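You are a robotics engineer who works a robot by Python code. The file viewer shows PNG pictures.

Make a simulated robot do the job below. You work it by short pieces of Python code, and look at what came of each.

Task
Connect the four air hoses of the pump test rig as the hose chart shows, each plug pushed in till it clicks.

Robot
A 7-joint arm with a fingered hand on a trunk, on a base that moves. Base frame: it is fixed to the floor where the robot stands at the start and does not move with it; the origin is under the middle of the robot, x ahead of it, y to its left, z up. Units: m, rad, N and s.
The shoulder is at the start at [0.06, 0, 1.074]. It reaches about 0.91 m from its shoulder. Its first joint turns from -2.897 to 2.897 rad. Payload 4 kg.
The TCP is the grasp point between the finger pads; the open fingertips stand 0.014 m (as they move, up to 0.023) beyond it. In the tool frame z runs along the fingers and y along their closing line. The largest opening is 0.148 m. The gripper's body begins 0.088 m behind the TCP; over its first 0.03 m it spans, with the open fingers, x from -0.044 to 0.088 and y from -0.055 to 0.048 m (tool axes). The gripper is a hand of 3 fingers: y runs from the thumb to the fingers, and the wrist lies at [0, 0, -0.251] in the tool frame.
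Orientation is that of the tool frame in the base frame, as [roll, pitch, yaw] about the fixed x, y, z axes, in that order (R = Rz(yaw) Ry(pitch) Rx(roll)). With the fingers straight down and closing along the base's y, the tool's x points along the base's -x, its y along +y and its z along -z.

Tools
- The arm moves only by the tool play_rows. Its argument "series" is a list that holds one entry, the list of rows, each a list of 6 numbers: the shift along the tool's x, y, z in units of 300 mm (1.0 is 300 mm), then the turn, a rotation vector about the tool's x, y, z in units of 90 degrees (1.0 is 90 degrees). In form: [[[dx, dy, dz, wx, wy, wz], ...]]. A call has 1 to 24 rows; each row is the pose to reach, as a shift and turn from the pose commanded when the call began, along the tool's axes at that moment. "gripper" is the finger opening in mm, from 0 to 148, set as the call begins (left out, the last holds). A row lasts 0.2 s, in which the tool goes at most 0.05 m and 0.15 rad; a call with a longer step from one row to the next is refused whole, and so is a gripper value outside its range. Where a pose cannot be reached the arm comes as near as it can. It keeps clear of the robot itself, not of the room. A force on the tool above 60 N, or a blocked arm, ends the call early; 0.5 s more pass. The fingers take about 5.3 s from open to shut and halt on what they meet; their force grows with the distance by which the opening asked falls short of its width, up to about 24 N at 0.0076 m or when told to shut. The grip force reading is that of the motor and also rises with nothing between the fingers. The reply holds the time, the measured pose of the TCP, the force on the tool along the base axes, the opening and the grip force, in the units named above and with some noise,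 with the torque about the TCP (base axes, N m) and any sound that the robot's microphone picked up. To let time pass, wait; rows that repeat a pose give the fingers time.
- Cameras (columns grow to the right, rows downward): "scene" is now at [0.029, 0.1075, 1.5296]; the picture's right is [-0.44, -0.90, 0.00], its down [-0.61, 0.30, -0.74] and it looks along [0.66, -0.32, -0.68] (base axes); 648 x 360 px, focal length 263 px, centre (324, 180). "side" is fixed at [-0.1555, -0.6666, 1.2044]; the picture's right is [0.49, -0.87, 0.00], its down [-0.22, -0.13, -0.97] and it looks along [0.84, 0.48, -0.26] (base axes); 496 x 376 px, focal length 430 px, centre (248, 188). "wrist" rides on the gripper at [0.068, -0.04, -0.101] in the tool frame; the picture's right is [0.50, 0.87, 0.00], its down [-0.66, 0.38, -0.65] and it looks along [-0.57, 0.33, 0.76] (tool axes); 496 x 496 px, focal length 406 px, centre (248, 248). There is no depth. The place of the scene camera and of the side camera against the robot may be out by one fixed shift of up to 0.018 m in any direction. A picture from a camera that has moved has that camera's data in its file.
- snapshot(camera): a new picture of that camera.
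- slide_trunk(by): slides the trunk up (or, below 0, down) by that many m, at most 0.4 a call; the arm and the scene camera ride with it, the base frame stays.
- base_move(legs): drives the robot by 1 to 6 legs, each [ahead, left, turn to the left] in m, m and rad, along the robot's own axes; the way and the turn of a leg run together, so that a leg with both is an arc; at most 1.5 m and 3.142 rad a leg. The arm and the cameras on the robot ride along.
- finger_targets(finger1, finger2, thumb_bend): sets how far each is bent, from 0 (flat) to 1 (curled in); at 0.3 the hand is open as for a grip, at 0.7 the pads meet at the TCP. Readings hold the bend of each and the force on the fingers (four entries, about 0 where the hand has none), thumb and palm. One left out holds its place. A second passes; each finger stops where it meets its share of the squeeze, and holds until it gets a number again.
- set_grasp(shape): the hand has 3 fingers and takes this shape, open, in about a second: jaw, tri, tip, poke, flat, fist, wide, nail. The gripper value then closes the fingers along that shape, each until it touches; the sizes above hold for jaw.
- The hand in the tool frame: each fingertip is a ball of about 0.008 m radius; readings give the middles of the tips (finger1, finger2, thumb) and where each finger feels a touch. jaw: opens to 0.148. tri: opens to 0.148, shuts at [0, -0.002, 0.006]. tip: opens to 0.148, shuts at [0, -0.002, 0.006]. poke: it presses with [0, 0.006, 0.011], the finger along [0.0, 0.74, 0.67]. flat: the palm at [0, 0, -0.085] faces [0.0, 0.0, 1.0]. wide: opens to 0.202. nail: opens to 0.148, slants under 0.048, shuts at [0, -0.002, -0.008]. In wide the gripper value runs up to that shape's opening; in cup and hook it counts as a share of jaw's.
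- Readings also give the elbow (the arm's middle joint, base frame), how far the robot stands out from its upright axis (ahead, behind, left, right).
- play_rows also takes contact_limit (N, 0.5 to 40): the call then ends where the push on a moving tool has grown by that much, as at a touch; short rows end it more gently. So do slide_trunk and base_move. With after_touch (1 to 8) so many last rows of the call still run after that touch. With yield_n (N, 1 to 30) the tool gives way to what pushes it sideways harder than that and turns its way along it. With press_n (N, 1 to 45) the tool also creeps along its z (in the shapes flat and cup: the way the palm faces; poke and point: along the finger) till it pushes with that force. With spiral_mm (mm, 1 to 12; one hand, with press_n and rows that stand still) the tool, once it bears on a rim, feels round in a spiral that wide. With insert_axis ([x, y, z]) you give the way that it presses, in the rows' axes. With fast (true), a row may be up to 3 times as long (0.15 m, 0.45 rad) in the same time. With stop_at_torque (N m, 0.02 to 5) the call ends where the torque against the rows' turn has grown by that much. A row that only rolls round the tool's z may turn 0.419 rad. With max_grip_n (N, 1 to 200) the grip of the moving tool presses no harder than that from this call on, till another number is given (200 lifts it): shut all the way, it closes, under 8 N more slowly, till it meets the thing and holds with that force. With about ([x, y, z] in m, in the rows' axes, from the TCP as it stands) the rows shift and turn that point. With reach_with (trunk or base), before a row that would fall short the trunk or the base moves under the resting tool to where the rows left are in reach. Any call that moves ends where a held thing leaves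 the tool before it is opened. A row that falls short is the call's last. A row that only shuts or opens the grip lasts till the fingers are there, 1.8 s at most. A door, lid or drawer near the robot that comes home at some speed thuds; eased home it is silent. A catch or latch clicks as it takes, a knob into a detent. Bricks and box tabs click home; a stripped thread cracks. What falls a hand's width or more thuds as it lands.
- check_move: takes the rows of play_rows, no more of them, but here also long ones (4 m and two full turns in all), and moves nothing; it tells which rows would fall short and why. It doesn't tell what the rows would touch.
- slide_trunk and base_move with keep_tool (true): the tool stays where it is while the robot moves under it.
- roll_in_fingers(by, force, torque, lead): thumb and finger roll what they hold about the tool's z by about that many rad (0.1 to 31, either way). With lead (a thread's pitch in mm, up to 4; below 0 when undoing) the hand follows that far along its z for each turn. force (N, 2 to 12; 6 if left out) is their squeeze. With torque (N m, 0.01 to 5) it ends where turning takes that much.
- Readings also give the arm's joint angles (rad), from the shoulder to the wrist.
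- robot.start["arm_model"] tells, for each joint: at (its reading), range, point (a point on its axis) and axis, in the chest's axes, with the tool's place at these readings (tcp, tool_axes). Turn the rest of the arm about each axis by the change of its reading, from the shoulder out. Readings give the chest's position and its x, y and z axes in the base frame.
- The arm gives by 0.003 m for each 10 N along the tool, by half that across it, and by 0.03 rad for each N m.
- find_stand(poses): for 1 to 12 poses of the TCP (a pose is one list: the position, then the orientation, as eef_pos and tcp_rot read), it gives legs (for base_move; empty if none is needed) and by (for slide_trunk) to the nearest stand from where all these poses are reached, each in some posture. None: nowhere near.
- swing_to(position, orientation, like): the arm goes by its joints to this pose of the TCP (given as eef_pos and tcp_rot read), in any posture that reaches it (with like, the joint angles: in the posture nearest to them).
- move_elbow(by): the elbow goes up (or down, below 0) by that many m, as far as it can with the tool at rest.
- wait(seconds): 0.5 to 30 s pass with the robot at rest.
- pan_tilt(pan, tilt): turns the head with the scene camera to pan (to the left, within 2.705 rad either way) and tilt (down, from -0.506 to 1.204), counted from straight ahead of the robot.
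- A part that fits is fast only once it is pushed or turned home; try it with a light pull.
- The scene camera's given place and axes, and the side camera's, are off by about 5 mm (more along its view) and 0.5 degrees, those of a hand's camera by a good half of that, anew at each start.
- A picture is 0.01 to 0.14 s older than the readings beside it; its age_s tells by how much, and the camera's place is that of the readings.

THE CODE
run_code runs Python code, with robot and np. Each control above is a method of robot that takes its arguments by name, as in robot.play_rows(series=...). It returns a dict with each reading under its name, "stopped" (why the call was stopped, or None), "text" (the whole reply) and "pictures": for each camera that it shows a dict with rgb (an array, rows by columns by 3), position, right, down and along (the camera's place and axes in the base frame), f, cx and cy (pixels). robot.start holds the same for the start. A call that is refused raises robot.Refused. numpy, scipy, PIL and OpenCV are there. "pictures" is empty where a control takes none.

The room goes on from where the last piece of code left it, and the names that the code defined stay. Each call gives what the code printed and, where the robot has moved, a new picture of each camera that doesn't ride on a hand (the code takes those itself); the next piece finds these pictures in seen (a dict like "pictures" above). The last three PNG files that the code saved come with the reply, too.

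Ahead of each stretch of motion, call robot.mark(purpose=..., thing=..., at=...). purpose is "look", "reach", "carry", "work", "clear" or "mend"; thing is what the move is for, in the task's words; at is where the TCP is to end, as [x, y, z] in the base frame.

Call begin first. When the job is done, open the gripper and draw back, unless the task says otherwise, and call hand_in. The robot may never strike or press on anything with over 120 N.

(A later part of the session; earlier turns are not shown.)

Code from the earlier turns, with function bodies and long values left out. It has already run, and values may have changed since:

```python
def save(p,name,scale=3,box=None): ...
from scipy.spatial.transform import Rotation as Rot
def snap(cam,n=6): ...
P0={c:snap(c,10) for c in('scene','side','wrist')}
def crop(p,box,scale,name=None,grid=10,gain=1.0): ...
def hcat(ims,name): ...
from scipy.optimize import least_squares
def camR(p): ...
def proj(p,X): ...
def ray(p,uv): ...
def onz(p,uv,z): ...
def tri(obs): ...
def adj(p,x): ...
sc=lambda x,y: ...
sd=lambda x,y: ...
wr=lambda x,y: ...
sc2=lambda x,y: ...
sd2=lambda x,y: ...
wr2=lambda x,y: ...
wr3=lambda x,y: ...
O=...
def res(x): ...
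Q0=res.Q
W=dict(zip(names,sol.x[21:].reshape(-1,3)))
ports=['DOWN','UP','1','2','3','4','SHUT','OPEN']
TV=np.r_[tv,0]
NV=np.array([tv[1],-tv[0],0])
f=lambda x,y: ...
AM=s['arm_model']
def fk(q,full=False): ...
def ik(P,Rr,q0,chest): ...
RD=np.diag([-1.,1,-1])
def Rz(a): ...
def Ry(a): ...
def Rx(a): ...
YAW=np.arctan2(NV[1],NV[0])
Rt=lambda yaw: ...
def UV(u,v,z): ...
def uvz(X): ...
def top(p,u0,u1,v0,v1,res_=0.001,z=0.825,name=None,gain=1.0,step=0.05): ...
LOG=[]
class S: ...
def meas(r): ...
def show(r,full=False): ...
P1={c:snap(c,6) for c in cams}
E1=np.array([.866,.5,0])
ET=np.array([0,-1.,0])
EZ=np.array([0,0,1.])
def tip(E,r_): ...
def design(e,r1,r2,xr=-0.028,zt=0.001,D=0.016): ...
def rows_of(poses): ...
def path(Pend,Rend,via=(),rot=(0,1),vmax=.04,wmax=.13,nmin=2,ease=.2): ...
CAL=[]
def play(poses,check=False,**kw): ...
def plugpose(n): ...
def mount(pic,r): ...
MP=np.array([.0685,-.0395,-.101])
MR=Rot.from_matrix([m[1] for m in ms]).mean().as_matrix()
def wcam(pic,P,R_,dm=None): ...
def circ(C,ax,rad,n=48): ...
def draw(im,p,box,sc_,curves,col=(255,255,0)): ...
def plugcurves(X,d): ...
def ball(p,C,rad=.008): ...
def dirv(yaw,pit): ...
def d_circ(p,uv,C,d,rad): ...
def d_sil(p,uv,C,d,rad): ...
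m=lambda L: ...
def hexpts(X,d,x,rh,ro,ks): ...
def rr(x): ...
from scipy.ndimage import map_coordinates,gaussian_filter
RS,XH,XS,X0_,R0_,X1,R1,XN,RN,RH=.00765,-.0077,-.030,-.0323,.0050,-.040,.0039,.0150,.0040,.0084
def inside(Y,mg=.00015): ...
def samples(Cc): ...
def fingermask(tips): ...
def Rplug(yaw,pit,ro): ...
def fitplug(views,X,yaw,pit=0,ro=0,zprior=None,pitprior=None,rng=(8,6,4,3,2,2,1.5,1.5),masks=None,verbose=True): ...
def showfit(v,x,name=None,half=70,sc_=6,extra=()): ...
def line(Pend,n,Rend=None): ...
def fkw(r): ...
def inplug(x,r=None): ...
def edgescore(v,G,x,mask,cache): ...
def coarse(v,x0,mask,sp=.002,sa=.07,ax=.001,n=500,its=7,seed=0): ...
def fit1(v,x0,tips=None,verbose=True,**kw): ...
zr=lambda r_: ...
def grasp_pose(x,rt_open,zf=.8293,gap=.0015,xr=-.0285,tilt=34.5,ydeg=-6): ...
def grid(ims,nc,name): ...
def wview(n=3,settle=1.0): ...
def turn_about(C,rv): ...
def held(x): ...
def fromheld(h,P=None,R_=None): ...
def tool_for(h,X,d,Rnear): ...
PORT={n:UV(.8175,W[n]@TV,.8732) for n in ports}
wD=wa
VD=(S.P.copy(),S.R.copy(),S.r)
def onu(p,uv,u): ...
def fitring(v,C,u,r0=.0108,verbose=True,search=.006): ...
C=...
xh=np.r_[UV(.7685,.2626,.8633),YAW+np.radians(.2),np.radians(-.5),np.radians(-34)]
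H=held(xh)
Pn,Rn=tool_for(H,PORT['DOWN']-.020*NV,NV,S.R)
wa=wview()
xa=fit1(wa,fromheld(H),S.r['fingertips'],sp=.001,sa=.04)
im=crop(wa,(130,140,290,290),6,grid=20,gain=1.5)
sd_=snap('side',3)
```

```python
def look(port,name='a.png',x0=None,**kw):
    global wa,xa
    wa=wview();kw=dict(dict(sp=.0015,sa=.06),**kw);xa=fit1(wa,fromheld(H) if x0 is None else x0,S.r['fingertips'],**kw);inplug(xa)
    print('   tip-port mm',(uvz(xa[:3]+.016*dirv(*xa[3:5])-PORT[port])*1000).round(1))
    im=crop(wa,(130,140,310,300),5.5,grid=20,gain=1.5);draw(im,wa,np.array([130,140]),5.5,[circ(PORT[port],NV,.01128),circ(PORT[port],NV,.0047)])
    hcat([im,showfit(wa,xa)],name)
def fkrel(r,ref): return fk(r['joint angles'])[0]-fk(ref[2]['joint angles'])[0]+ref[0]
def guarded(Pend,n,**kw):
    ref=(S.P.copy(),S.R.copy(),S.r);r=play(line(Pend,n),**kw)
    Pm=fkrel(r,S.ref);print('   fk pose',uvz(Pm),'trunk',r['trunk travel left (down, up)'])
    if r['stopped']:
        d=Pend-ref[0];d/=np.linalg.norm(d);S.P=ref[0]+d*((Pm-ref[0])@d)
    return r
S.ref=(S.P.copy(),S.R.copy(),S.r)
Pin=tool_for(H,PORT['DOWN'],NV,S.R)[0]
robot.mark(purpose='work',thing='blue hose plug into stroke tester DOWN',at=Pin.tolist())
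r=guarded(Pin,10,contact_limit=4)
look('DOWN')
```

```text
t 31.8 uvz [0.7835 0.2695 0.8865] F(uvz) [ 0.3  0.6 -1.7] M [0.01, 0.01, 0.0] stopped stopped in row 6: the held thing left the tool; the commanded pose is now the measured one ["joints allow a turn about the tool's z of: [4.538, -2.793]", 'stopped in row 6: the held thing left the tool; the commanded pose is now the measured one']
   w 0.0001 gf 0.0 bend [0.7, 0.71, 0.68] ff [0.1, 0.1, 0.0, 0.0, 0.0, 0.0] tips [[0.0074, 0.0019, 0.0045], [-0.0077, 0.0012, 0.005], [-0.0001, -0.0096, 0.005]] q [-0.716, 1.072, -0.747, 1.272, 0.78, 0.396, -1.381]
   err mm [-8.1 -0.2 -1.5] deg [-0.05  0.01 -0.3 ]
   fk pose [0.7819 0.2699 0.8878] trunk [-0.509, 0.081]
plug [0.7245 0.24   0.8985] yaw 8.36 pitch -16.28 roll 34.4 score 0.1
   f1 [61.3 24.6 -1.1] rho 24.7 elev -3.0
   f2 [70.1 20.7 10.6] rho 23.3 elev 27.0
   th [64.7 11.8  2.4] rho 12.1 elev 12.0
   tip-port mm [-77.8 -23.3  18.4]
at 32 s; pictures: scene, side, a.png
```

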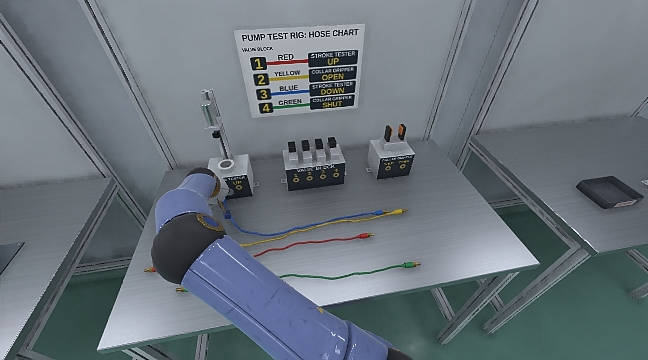

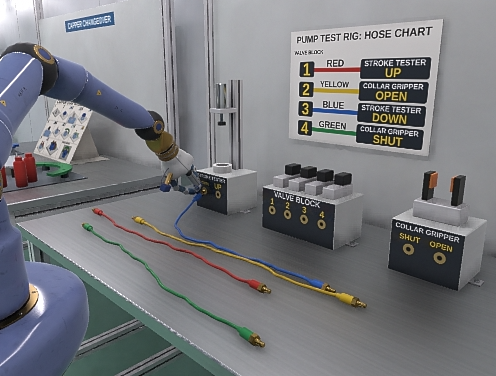

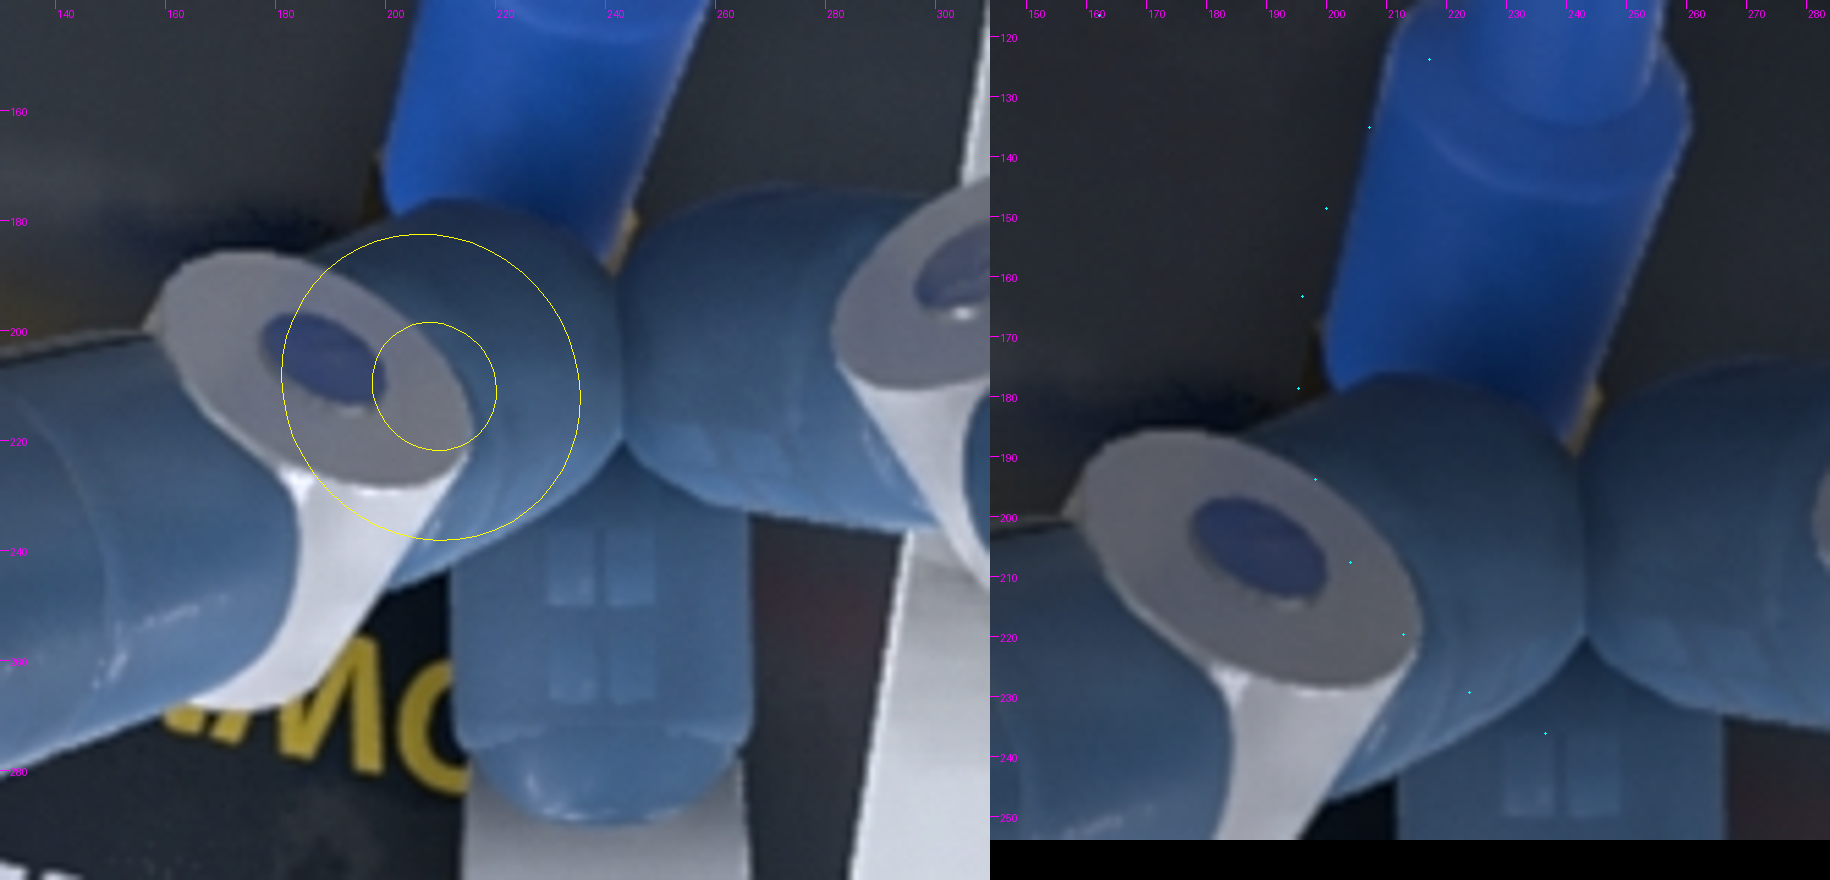

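```python
x0=np.r_[UV(.806,.267,.870),YAW,np.radians(25),0]
xa=fit1(wa,x0,S.r['fingertips'],sp=.003,sa=.15,ax=.003);inplug(xa)
print((uvz(xa[:3]+.016*dirv(*xa[3:5])-PORT['DOWN'])*1000).round(1))
hcat([crop(wa,(60,0,420,330),2.6,grid=20,gain=1.5),showfit(wa,xa)],'a.png')
sd_=snap('side',3);crop(sd_,(150,160,250,255),12,'b.png',gain=1.4)
```

```text
plug [0.7963 0.2613 0.8743] yaw 11.2 pitch 20.5 roll 9.7 score 0.48
   f1 [-11.8  14.7  10.7] rho 18.2 elev 36.0
   f2 [ 2.  10.2 14.9] rho 18.1 elev 55.0
   th [-7.6  1.7 11.8] rho 11.9 elev 82.0
[-6.5 -1.3  4.3]
at 32 s; pictures: a.png, b.png
```

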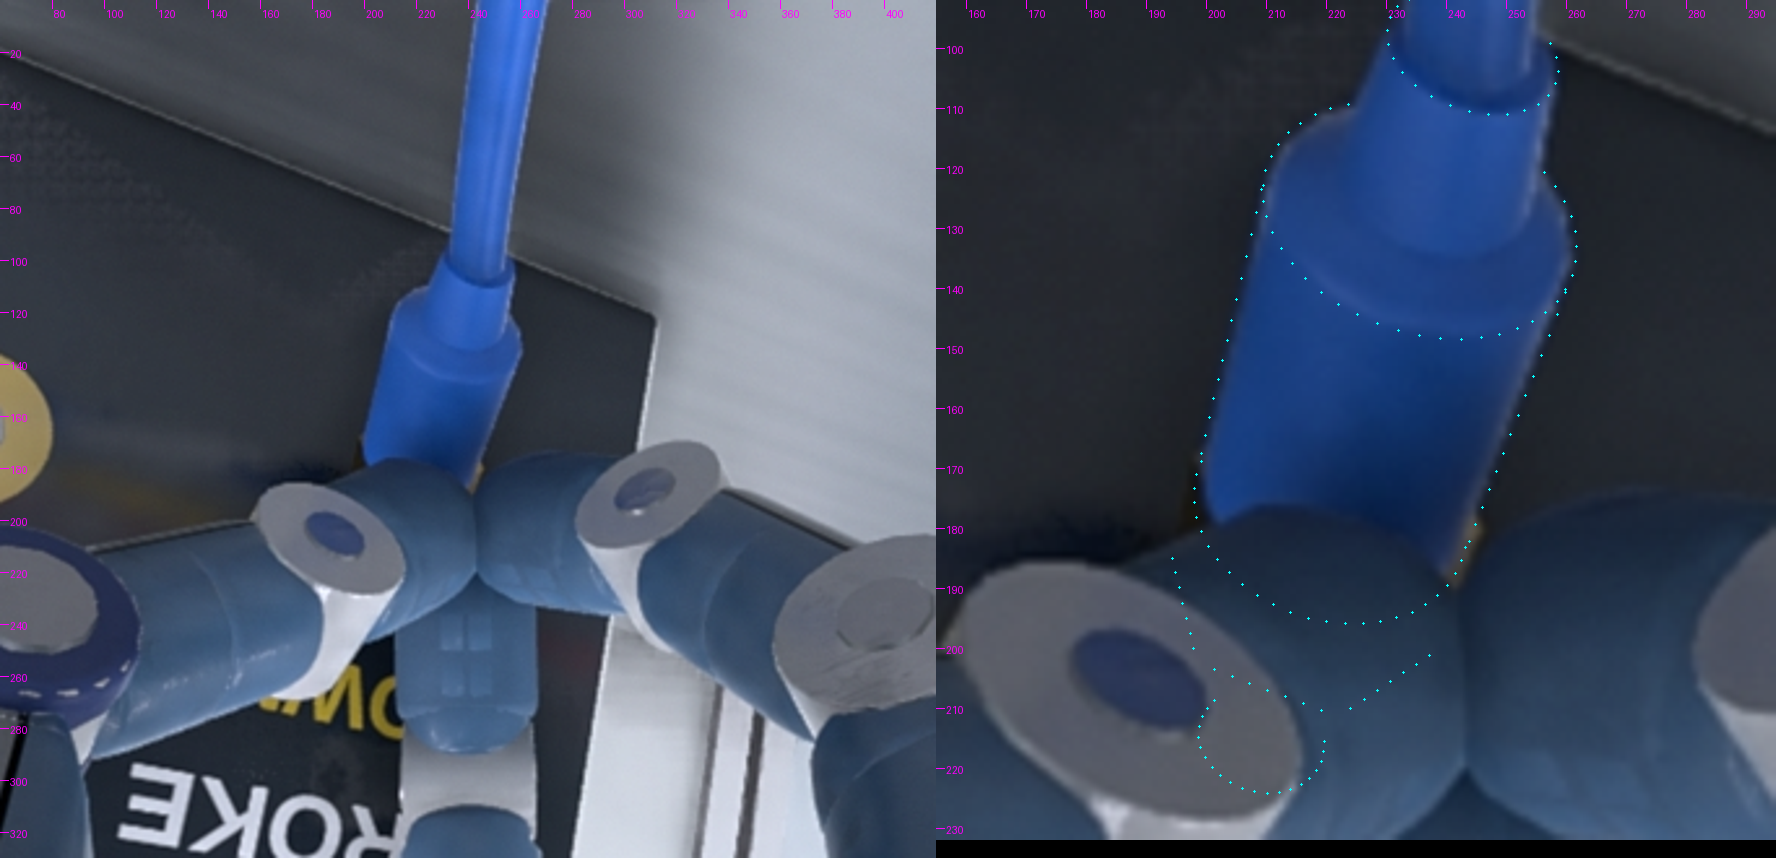

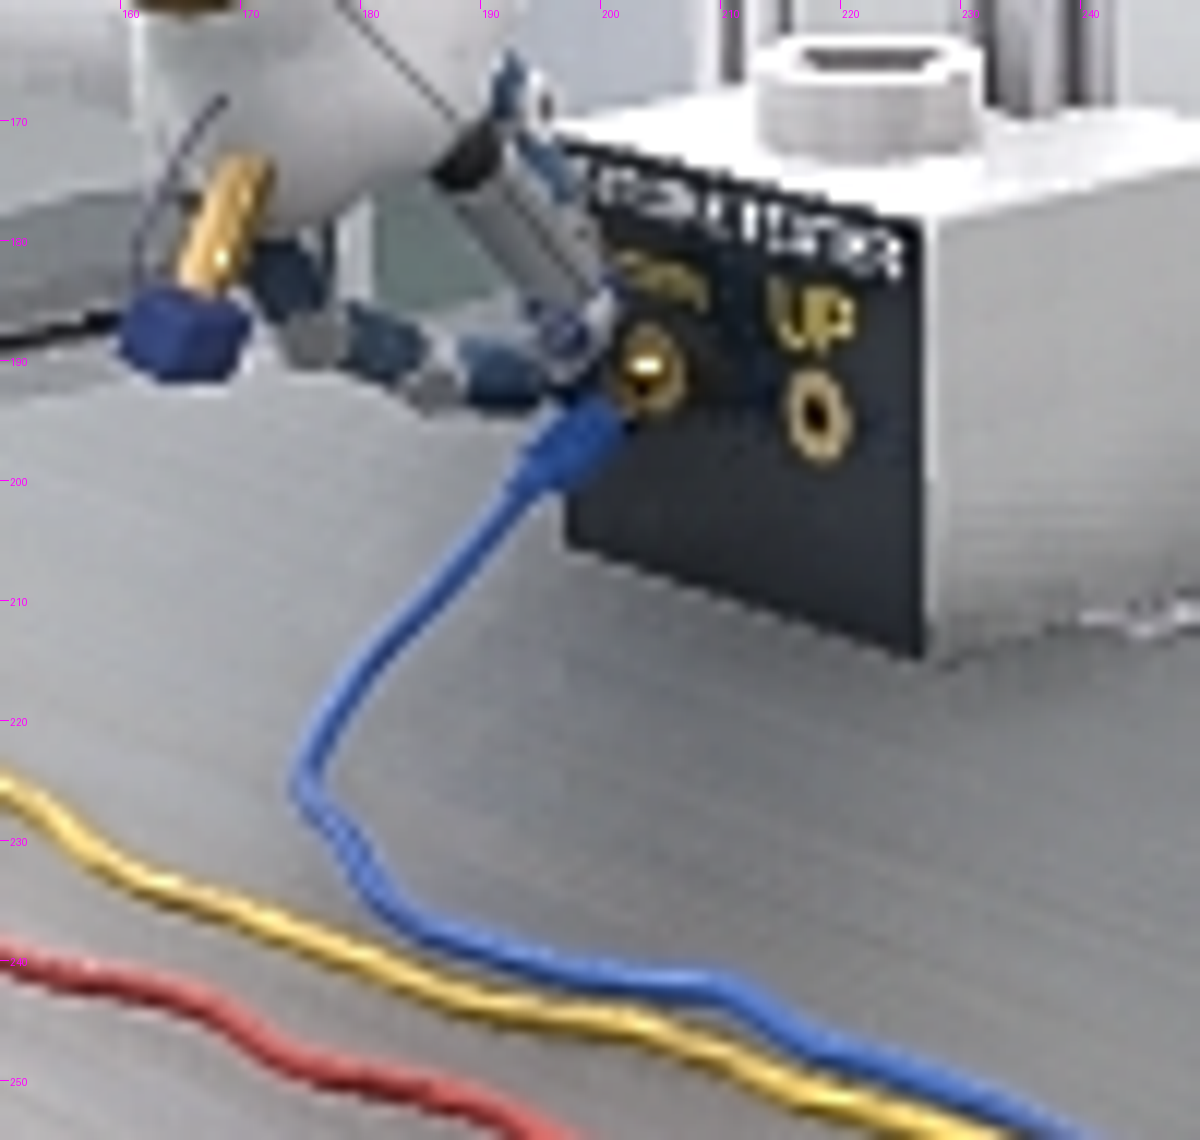

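```python
S.P=UV(.7825,.2698,.8877);wa=wcam(wa,S.P,S.R);wH=wa
print('corner',uvz(onu(wa,(312.5,121.5),.8175)),[uvz(onu(wa,uv,.8175)) for uv in((60,19.5),(233,90.5))])
m=lambda L:[(155+(x-936)/6,92+y/6) for x,y in L]
crop(wa,(185,85,280,195),10,'a.png',gain=2,grid=5)
print(proj(Q0['side'],W['DOWN']))
```

```text
corner [0.8175 0.3046 0.8217] [array([0.8175, 0.1968, 0.8217]), array([0.8175, 0.2652, 0.8222])]
[204.378  190.6215]
at 32 s; pictures: a.png
```

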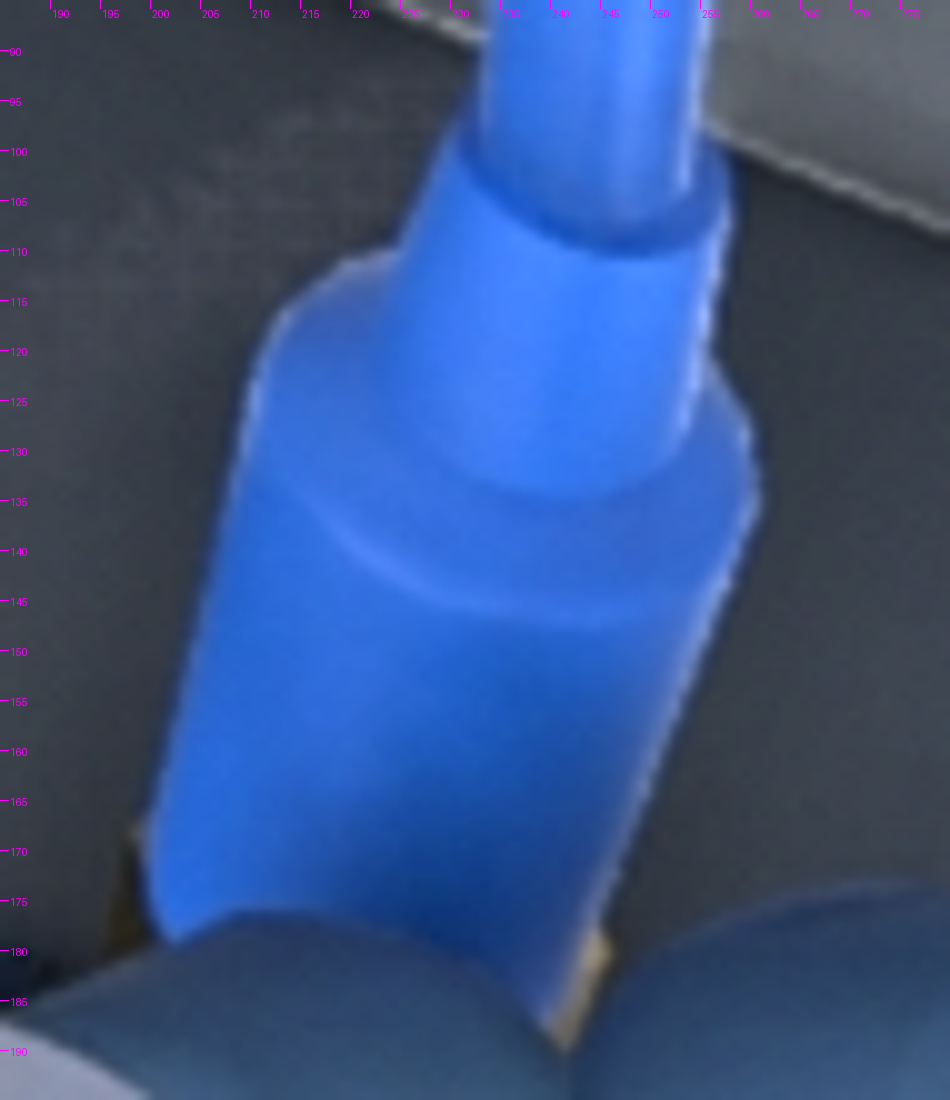

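```python
def manual(v,x0,sil=(),rim=(),fro=(),rel=(),rel0=(),nip=(),extra=None):
    def rr(x):
        Xp=x[:3];d=dirv(x[3],x[4])
        return np.r_[[d_sil(v,u,Xp-.02*d,d,RS) for u in sil],[d_circ(v,u,Xp+XS*d,d,RS) for u in rim],[d_circ(v,u,Xp+XH*d,d,RS) for u in fro],
          [d_circ(v,u,Xp+X0_*d,d,R0_) for u in rel0],[d_circ(v,u,Xp+X1*d,d,R1) for u in rel],[d_circ(v,u,Xp+XN*d,d,RN) for u in nip],extra(Xp,d) if extra else []]
    so=least_squares(rr,x0[:5],x_scale=[.001]*3+[.03]*2);x=np.r_[so.x,0]
    print('manual',uvz(x[:3]),np.degrees([x[3]-YAW,x[4]]).round(1),'rms',np.sqrt(np.mean(so.fun**2)).round(2));return x
m=lambda L:[(185+x/10,85+y/10) for x,y in L]
kw=dict(sil=m([(230,470),(196,620),(160,760),(715,610),(665,735),(612,870)]),rim=m([(385,249),(330,268),(272,325),(735,385),(758,450),(757,510),(400,575),(500,613),(600,623)]),
 fro=m([(141,860),(150,910),(170,940)]),rel=m([(457,135),(485,190),(550,237),(635,258),(705,235),(730,180)]),rel0=m([(400,420),(470,475),(560,497),(650,475)]))
x=manual(wa,xa,**kw);print((uvz(x[:3]+.016*dirv(*x[3:5])-PORT['DOWN'])*1000).round(1))
OFF=PORT['DOWN']-W['DOWN']
sv=adj(Q0['side'],np.r_[OFF,0,0,0])
ex=lambda Xp,d:(proj(sv,Xp-.0195*d)-(150+577/12,160+440/12))*1.5
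x=manual(wa,xa,extra=ex,**kw);print((uvz(x[:3]+.016*dirv(*x[3:5])-PORT['DOWN'])*1000).round(1));inplug(x);xL=x
def sview(n=3):
    p=snap('side',n);q=dict(sv);q['rgb']=p['rgb'];q['rgbf']=p['rgbf'];return q
q=sview();box=(180,175,225,215);hcat([crop(q,box,20,gain=1.6),draw(crop(q,box,20,gain=1.6),q,np.array(box),20,plugcurves(x[:3],dirv(*x[3:5])))],'b.png')
```

```text
manual [0.8013 0.2625 0.8713] [10.9 20.2] rms 0.34
[-1.5 -0.2  1.3]
manual [0.8018 0.2626 0.8711] [10.8 20.3] rms 0.49
[-0.9 -0.1  1.1]
   f1 [-15.7  14.3  15.3] rho 20.9 elev 47.0
   f2 [-1.8  9.9 19.4] rho 21.8 elev 63.0
   th [-11.4   1.3  16.3] rho 16.3 elev 85.0
at 32 s; pictures: b.png
```

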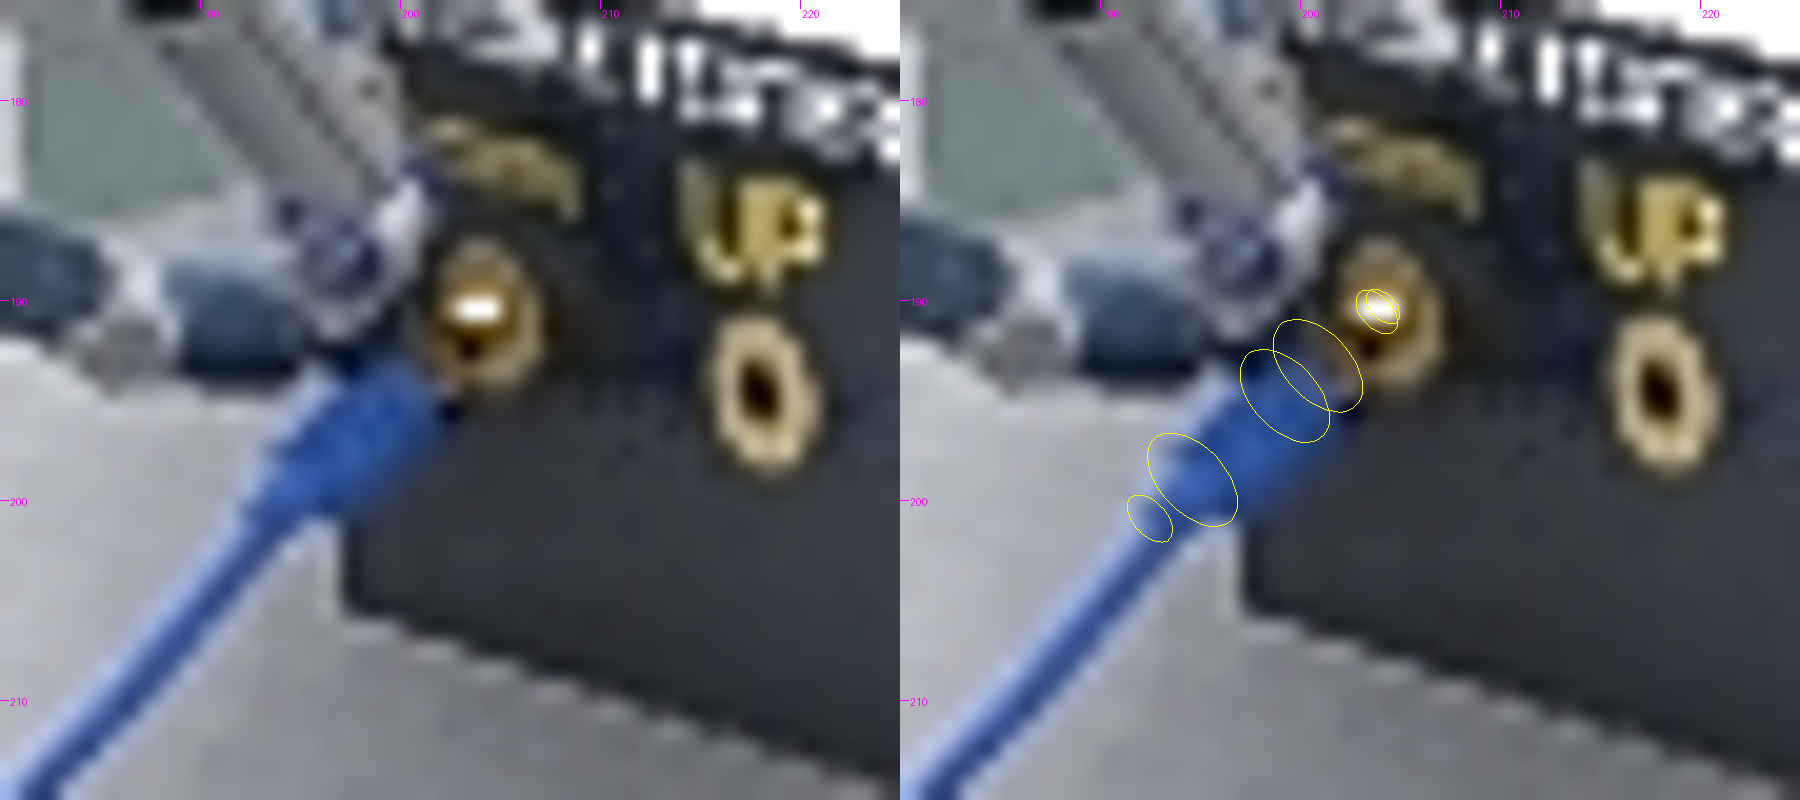

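```python
B=lambda r_:0.3+(0.082-r_)/.185
def GRE(tilt):
    # plug frame <- tool; finger1 on top, thumb on the left, finger2 on the right
    return Ry(-np.radians(tilt))@np.array([E1/np.linalg.norm(E1),[.5,-np.sqrt(.75),0],[0,0,-1]])
E1=np.array([np.sqrt(.75),.5,0]);E2=np.array([-np.sqrt(.75),.5,0])
PIN=-E1*.00925+EZ*.006
def pinch_pose(x,tilt=52,xp=-.026,dz=0):
    Rp=Rplug(x[3],x[4],0);R_=Rp@GRE(tilt);return x[:3]+Rp@[xp,0,dz]-R_@PIN,R_
Pg,Rg=pinch_pose(xL,50);print(uvz(Pg),np.linalg.det(Rg),np.degrees(Rot.from_matrix(S.R.T@Rg).as_rotvec()))
def handpts(P,R_,rs):
    o={}
    for n,E,r_ in zip(('f1','f2','th'),(E1,E2,ET),rs):
        o[n]=(P+R_@tip(E,r_),.008);o[n+'D']=(P+R_@(E*(r_*.82+.018)-EZ*.009),.009);o[n+'P']=(P+R_@(E*(r_*.35+.0405)-EZ*.041),.011)
    o['cam']=(P+R_@(MP+[.008,-.005,-.01]),.022);o['palm']=(P+R_@[0,0,-.115],.056);o['wrist']=(P+R_@[0,0,-.251],.065);return o
def clear(pp,rs):
    lo=min((c[2]-r_,n,i) for i,(P,R_) in enumerate(pp) for n,(c,r_) in handpts(P,R_,rs).items() if n in('cam','palm','wrist'))
    lf=min((c[2]-r_,n,i) for i,(P,R_) in enumerate(pp) for n,(c,r_) in handpts(P,R_,rs).items())
    fu=max((c@NV+r_,n,i) for i,(P,R_) in enumerate(pp) for n,(c,r_) in handpts(P,R_,rs).items())
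    print('rows',len(pp),'lowest body',round(lo[0],3),lo[1:],'lowest',round(lf[0],3),lf[1:],'max u',round(fu[0],3),fu[1:])
pp=path(Pg+[0,0,.036]-.010*NV,Rg,via=[UV(.770,.268,.915),UV(.755,.26,.92)],rot=(.2,1),wmax=.148,vmax=.02)
clear(pp,[.025]*3)
d=dirv(*xL[3:5]);pl=np.array([xL[:3]+t*d for t in np.linspace(-.04,0,9)])
print(min((np.linalg.norm(pl-c,axis=1).min()-r_-.008,n,i) for i,(P,R_) in enumerate(pp) for n,(c,r_) in handpts(P,R_,[.025]*3).items() if i>1))
print(robot.check_move(series=[rows_of(pp)])['text'])
CH=np.array([.0616,-.1065,1.073])
q=np.array(S.r['joint angles'])
for P,R_ in pp: q,e=ik(P,R_,q,CH);print(q.round(2))
```

```text
[0.7754 0.2576 0.8728] 0.9999999999999998 [-39.5424  -5.1044 131.6604]
rows 21 lowest body 0.892 ('palm', 20) lowest 0.866 ('f1', 0) max u 0.811 ('f2D', 0)
(np.float64(0.012830654425486771), 'th', 2)
every row is in reach
fingertips at the last pose, as now bent (base frame): [[0.813, 0.048, 0.913], [0.808, 0.042, 0.901], [0.809, 0.055, 0.902]]
[-0.72  1.06 -0.75  1.28  0.78  0.4  -1.39]
[-0.73  1.04 -0.75  1.29  0.77  0.4  -1.39]
[-0.72  1.02 -0.73  1.32  0.81  0.37 -1.37]
[-0.69  0.98 -0.68  1.36  0.88  0.32 -1.36]
[-0.65  0.94 -0.6   1.41  0.96  0.26 -1.35]
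[-0.59  0.89 -0.49  1.46  1.04  0.17 -1.36]
[-0.46  0.84 -0.3   1.5   1.08  0.05 -1.38]
[-0.28  0.81 -0.03  1.54  0.99 -0.1  -1.29]
[-0.14  0.81  0.17  1.59  0.87 -0.22 -1.14]
[-0.04  0.82  0.32  1.62  0.77 -0.33 -0.98]
[ 0.04  0.85  0.43  1.66  0.69 -0.42 -0.83]
[ 0.1   0.87  0.52  1.69  0.64 -0.52 -0.69]
[ 0.14  0.9   0.58  1.71  0.59 -0.61 -0.55]
[ 0.17  0.93  0.64  1.74  0.56 -0.7  -0.42]
[ 0.2   0.96  0.69  1.75  0.54 -0.79 -0.3 ]
[ 0.21  1.    0.73  1.76  0.52 -0.87 -0.18]
[ 0.22  1.04  0.77  1.75  0.51 -0.95 -0.07]
[ 0.22  1.08  0.8   1.74  0.51 -1.01  0.02]
[ 0.22  1.11  0.81  1.73  0.51 -1.05  0.08]
[ 0.22  1.12  0.83  1.72  0.51 -1.07  0.12]
[ 0.22  1.13  0.83  1.71  0.51 -1.08  0.13]
at 32 s; pictures: scene, side
```

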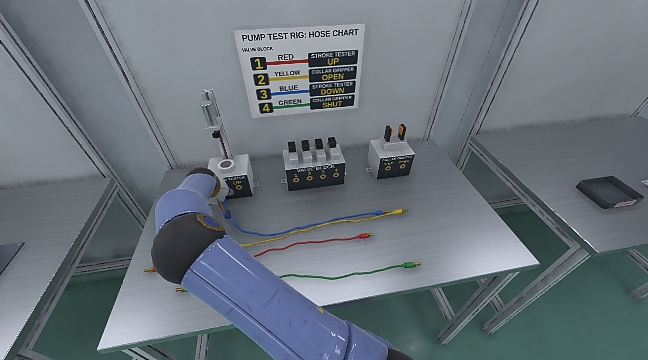

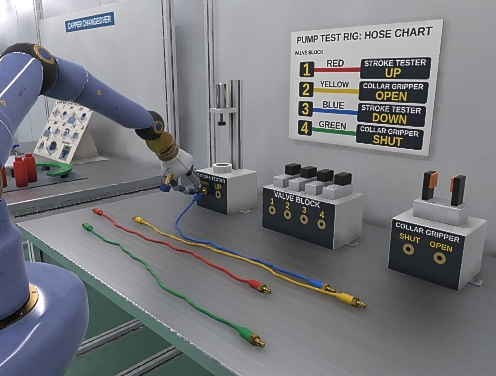

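```python
robot.mark(purpose='mend',thing='blue hose, left plug',at=Pg.tolist())
r=play(pp,gripper=34)
print(r['elbow'],r['trunk travel left (down, up)'])
wa=wview()
im=crop(wa,(0,0,496,496),2.5,grid=20,gain=1.3);draw(im,wa,np.array([0,0]),2.5,[circ(PORT['DOWN'],NV,.01128),circ(PORT['UP'],NV,.01128)]+plugcurves(xL[:3],dirv(*xL[3:5])));im.save('a.png')
```

```text
t 36.4 uvz [0.7648 0.2563 0.909 ] F(uvz) [ 0.7 -0.4  0.7] M [0.0, 0.01, -0.01] stopped None ["joints allow a turn about the tool's z of: [3.84, -6.283]"]
   w 0.0345 gf 0.0 bend [0.61, 0.61, 0.61] ff [0.0, 0.0, 0.1, 0.0, 0.1, 0.0] tips [[0.023, 0.0133, 0.0058], [-0.0206, 0.011, 0.006], [0.0005, -0.0251, 0.0061]] q [0.271, 1.185, 0.911, 1.712, 0.475, -1.121, 0.065]
   err mm [-0.6 -1.2  0.2] deg [ 0.04 -0.13 -0.27]
[0.4388, -0.1645, 1.1825] [-0.509, 0.081]
at 36 s; pictures: scene, side, a.png
```

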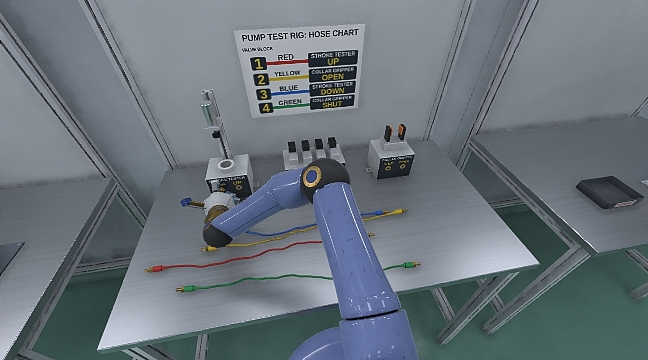

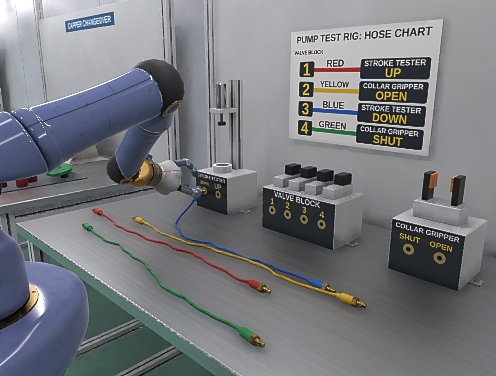

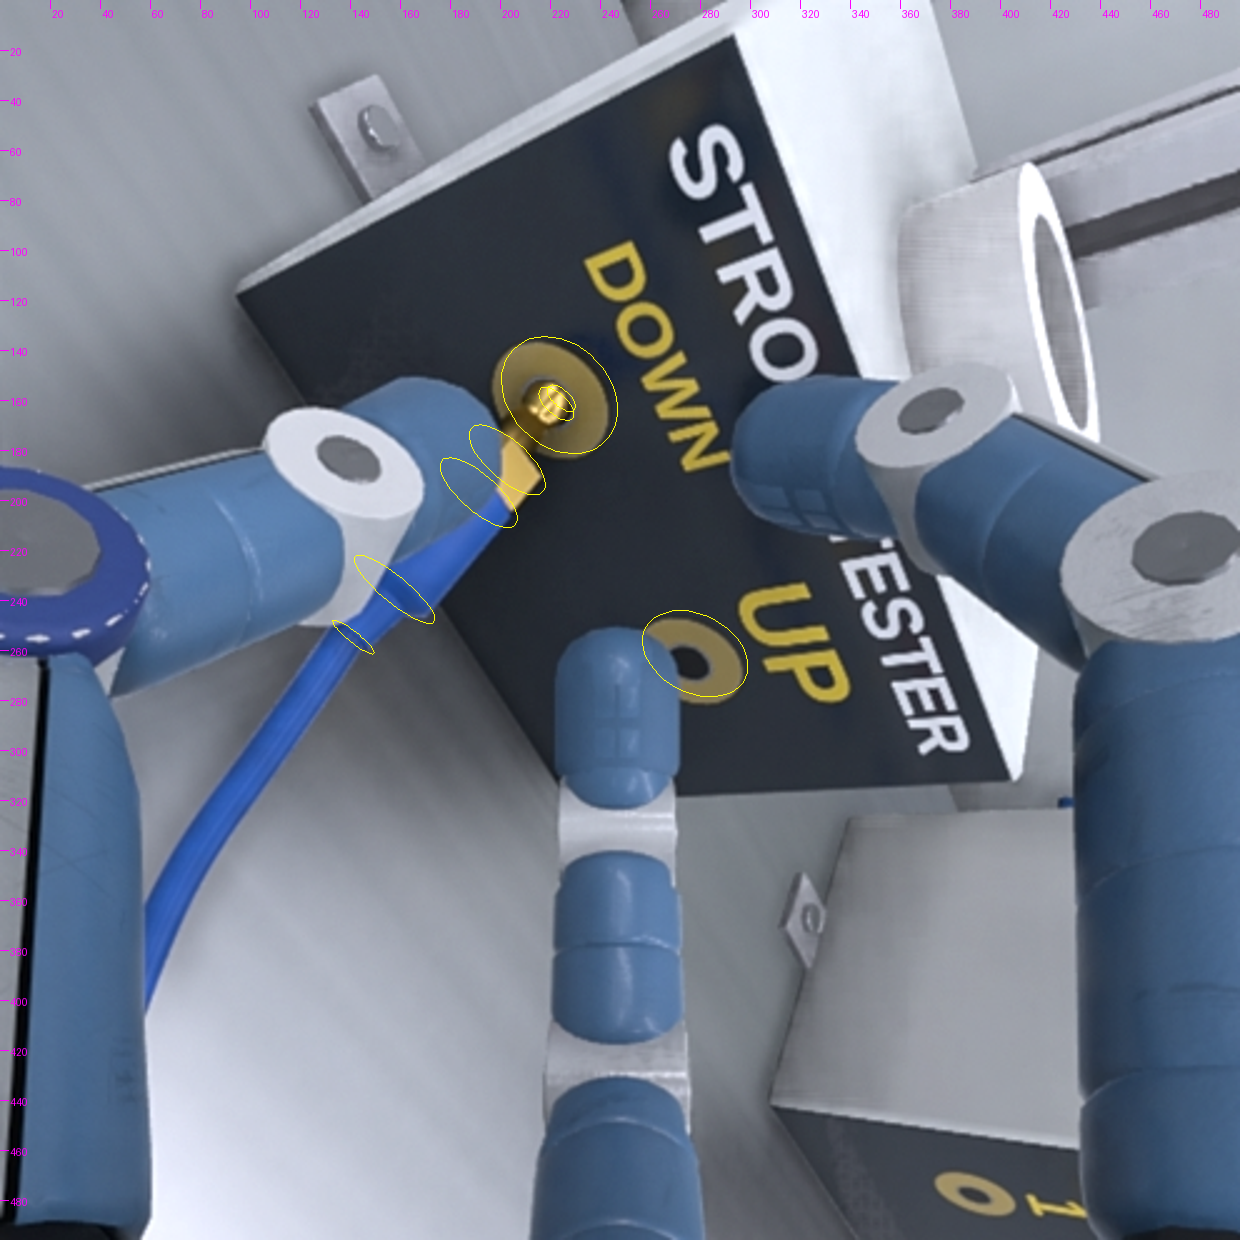

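```python
wE=wa;VE=(S.P.copy(),S.R.copy(),S.r)
crop(wa,(180,125,260,215),12,'a.png',gain=1.4,grid=5)
def ringuv(v,n,search=.004): return proj(v,fitring(v,PORT[n],PORT[n]@NV,search=search)[0])
Pstart=np.array([.2291,-.2286,1.1936]);Pb=np.mean([LOG[0]['eef_pos'],LOG[1]['eef_pos'],np.array(AM['tcp'])+[0.0616,-0.1065,1.073]],0)
v0=wcam(P0['wrist'],Pstart,RD);v1=wcam(P1['wrist'],Pb,RD)
VIEWS=[(P0['wrist'],Pstart,RD,{n:O[n]['wrist'] for n in('DOWN','UP','1','2','3','4')}),
 (P1['wrist'],Pb,RD,{n:ringuv(v1,n) for n in'1234'}),
 (wD,VD[0],VD[1],{'DOWN':ringuv(wD,'DOWN')}),
 (wH,UV(.7825,.2698,.8877),Rot.from_matrix(camR(wH)@MR.T).as_matrix(),{'sBL':(312.5,121.5)}),
 (wE,VE[0],VE[1],{'DOWN':ringuv(wE,'DOWN'),'UP':ringuv(wE,'UP'),'1':ringuv(wE,'1'),'sBL':(236/2.5,295/2.5),'sTL':(733/2.5,35/2.5),'sTR':(1011/2.5,779/2.5)})]
def rigpts(z):
    u0,v0,z0,dy,vs,vc=z;n=Rz(dy)@NV;t=Rz(dy)@TV;C=UV(u0,v0,z0)
    o={str(i+1):C+t*(.075-.05*i) for i in range(4)}
    o.update(DOWN=C+t*(vs+.03),UP=C+t*(vs-.03),SHUT=C+t*(vc+.03),OPEN=C+t*(vc-.03),sBL=C+t*(vs+.0688)-EZ*.054,sTL=C+t*(vs+.0688)+EZ*.054,sTR=C+t*(vs-.0688)+EZ*.054);return o
def calib():
    def rr(x):
        o=rigpts(x[6:12]);r_=list(x[:3]/.0025)+list(x[3:6]/.005)
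        for i,c in enumerate(('scene','side')):
            y=x[12+6*i:18+6*i];r_+=list(y[:3]/.006)+list(y[3:]/.01);q=adj(Q0[c],y)
            for n in ports: r_+=list((proj(q,o[n])-O[n][c])/.15)
        for i,(pic,P,R_,ob) in enumerate(VIEWS):
            y=x[24+6*i:30+6*i];r_+=list(y[:3]/.0006)+list(y[3:]/.002)
            q=wcam(pic,P+y[:3],Rot.from_rotvec(y[3:]).as_matrix()@R_,x[:6])
            for n,uv in ob.items(): r_+=list((proj(q,o[n])-uv)/(.2 if n in ports else .7))
        return np.array(r_)
    so=least_squares(rr,np.r_[np.zeros(6),.8175,-.075,.8755,0,.31,-.31,np.zeros(12+6*len(VIEWS))],x_scale=.002)
    sd=np.sqrt(np.diag(np.linalg.inv(so.jac.T@so.jac)))
    print('cost',so.cost,'mount',so.x[:6],sd[:6],'\nrig',so.x[6:12],sd[6:12]);print(so.x[24:].reshape(-1,6));return so.x
cx=calib()
print([uvz(meas(c[2])[0]-c[0])*1000 for c in CAL])
```

```text
ring [0.8175 0.0005 0.8751] r 0.01101 n 16 mad 0.042
ring [ 0.8175 -0.0499  0.8753] r 0.01136 n 55 mad 0.043
ring [ 0.8175 -0.1002  0.8756] r 0.01122 n 43 mad 0.033
ring [ 0.8175 -0.1502  0.8756] r 0.01115 n 47 mad 0.039
ring [0.8175 0.2655 0.8756] r 0.01128 n 56 mad 0.042
ring [0.8175 0.2651 0.8733] r 0.01134 n 74 mad 0.049
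ring [0.8175 0.2043 0.8736] r 0.01127 n 61 mad 0.044
ring [ 0.8175 -0.0006  0.8744] r 0.01122 n 77 mad 0.065
cost 17.450613848242426 mount [ 0.0008  0.0002 -0.0006 -0.0003  0.0003 -0.0002] [0.0006 0.0006 0.002  0.0025 0.0023 0.0015] 
rig [ 0.8168 -0.0746  0.8757  0.003   0.3101 -0.3102] [0.0016 0.0005 0.0012 0.0028 0.0004 0.0007]
[[ 0.0001  0.0002  0.     -0.0002 -0.0004  0.0013]
 [ 0.0002  0.0001 -0.0001  0.0002 -0.0001 -0.0002]
 [ 0.     -0.0001  0.0001 -0.     -0.0001 -0.0001]
 [-0.0001 -0.0002 -0.0003 -0.0002  0.0002 -0.    ]
 [-0.0001  0.      0.0003  0.001  -0.0006 -0.0004]]
[array([ 0.2932,  0.3752, -0.2049]), array([ 0.2528, -0.8289,  0.2172]), array([ 0.4927, -0.812 ,  0.4246]), array([ 0.3599, -0.737 ,  0.5996]), array([ 0.5613,  0.0437, -0.2004]), array([ 0.7034, -1.3535,  0.2201]), array([ 0.4147, -0.565 , -0.2538]), array([-0.6171, -1.2311,  0.193 ])]
at 36 s; pictures: a.png
```

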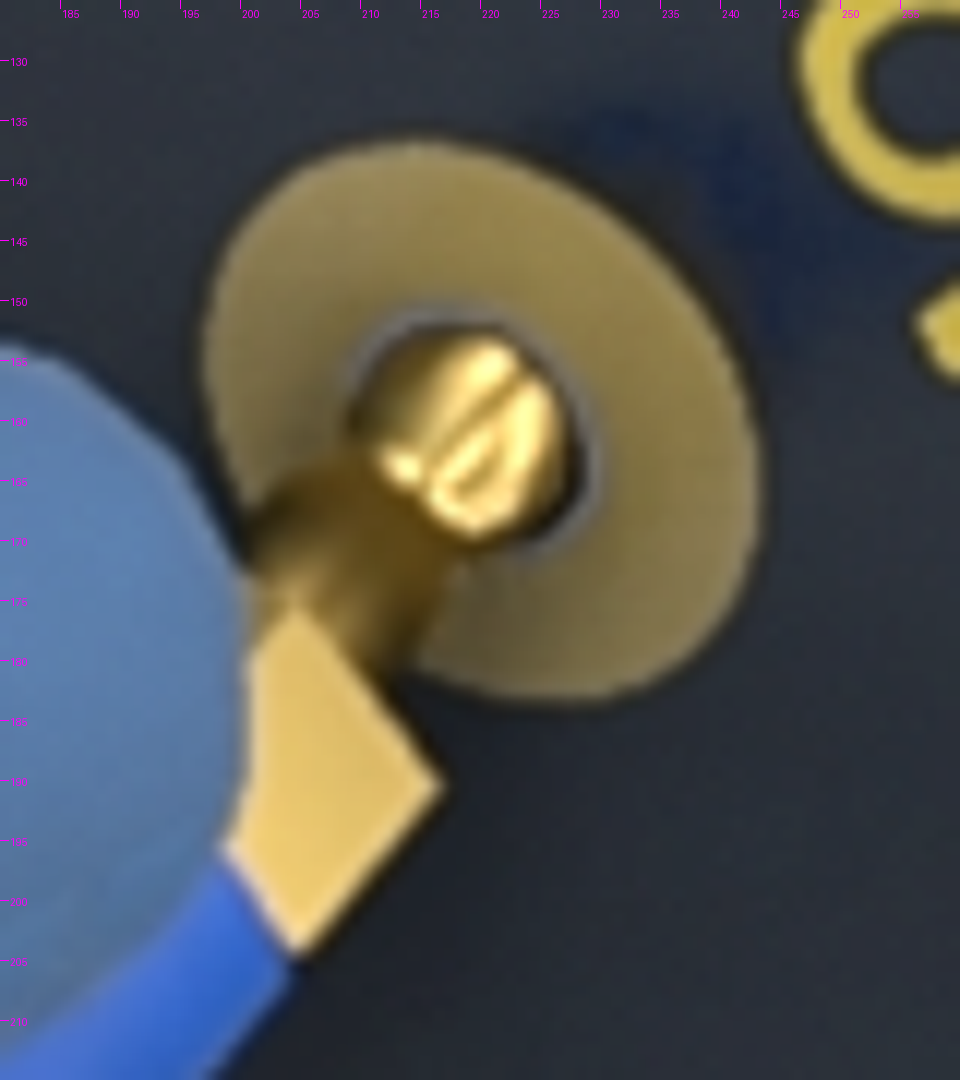

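```python
DM=cx[:6].copy();o=rigpts(cx[6:12]);PORT={n:o[n] for n in ports};ND=Rz(cx[9])@NV
sv=adj(Q0['side'],cx[18:24])
xL=manual(wcam(wH,VIEWS[3][1],VIEWS[3][2]),xL,extra=ex,**kw);print((uvz(xL[:3]+.016*dirv(*xL[3:5])-PORT['DOWN'])*1000).round(1))
Pg,Rg=pinch_pose(xL,50,xp=-.0265)
r=play(path(Pg,Rg,via=[Pg+[0,0,.02]-.006*NV],vmax=.012))
wa=wview();inplug(xL)
hcat([crop(wa,(100,60,420,380),3,grid=20,gain=1.3),showfit(wa,xL,half=80)],'a.png')
```

```text
manual [0.8007 0.2629 0.8711] [10.8 20.3] rms 0.46
[-0.3  0.2  1. ]
t 37.6 uvz [0.7729 0.2572 0.872 ] F(uvz) [0.2 0.3 0.2] M [0.03, -0.02, 0.01] stopped None ["joints allow a turn about the tool's z of: [3.84, -6.283]"]
   w 0.0345 gf 0.1 bend [0.61, 0.61, 0.61] ff [0.0, 0.0, 0.1, 0.1, 0.1, 0.0] tips [[0.023, 0.0133, 0.0058], [-0.0206, 0.011, 0.006], [0.0005, -0.0251, 0.0061]] q [0.243, 1.262, 0.864, 1.648, 0.41, -1.114, 0.099]
   err mm [-0.8 -0.5 -0.7] deg [ 0.02 -0.22 -0.28]
   f1 [-3.6 -0.  27.6] rho 27.6 elev 90.0
   f2 [-28.5 -19.8  -2.4] rho 20.0 elev -7.0
   th [-28.3  22.   -2.3] rho 22.1 elev -6.0
at 38 s; pictures: scene, side, a.png
```

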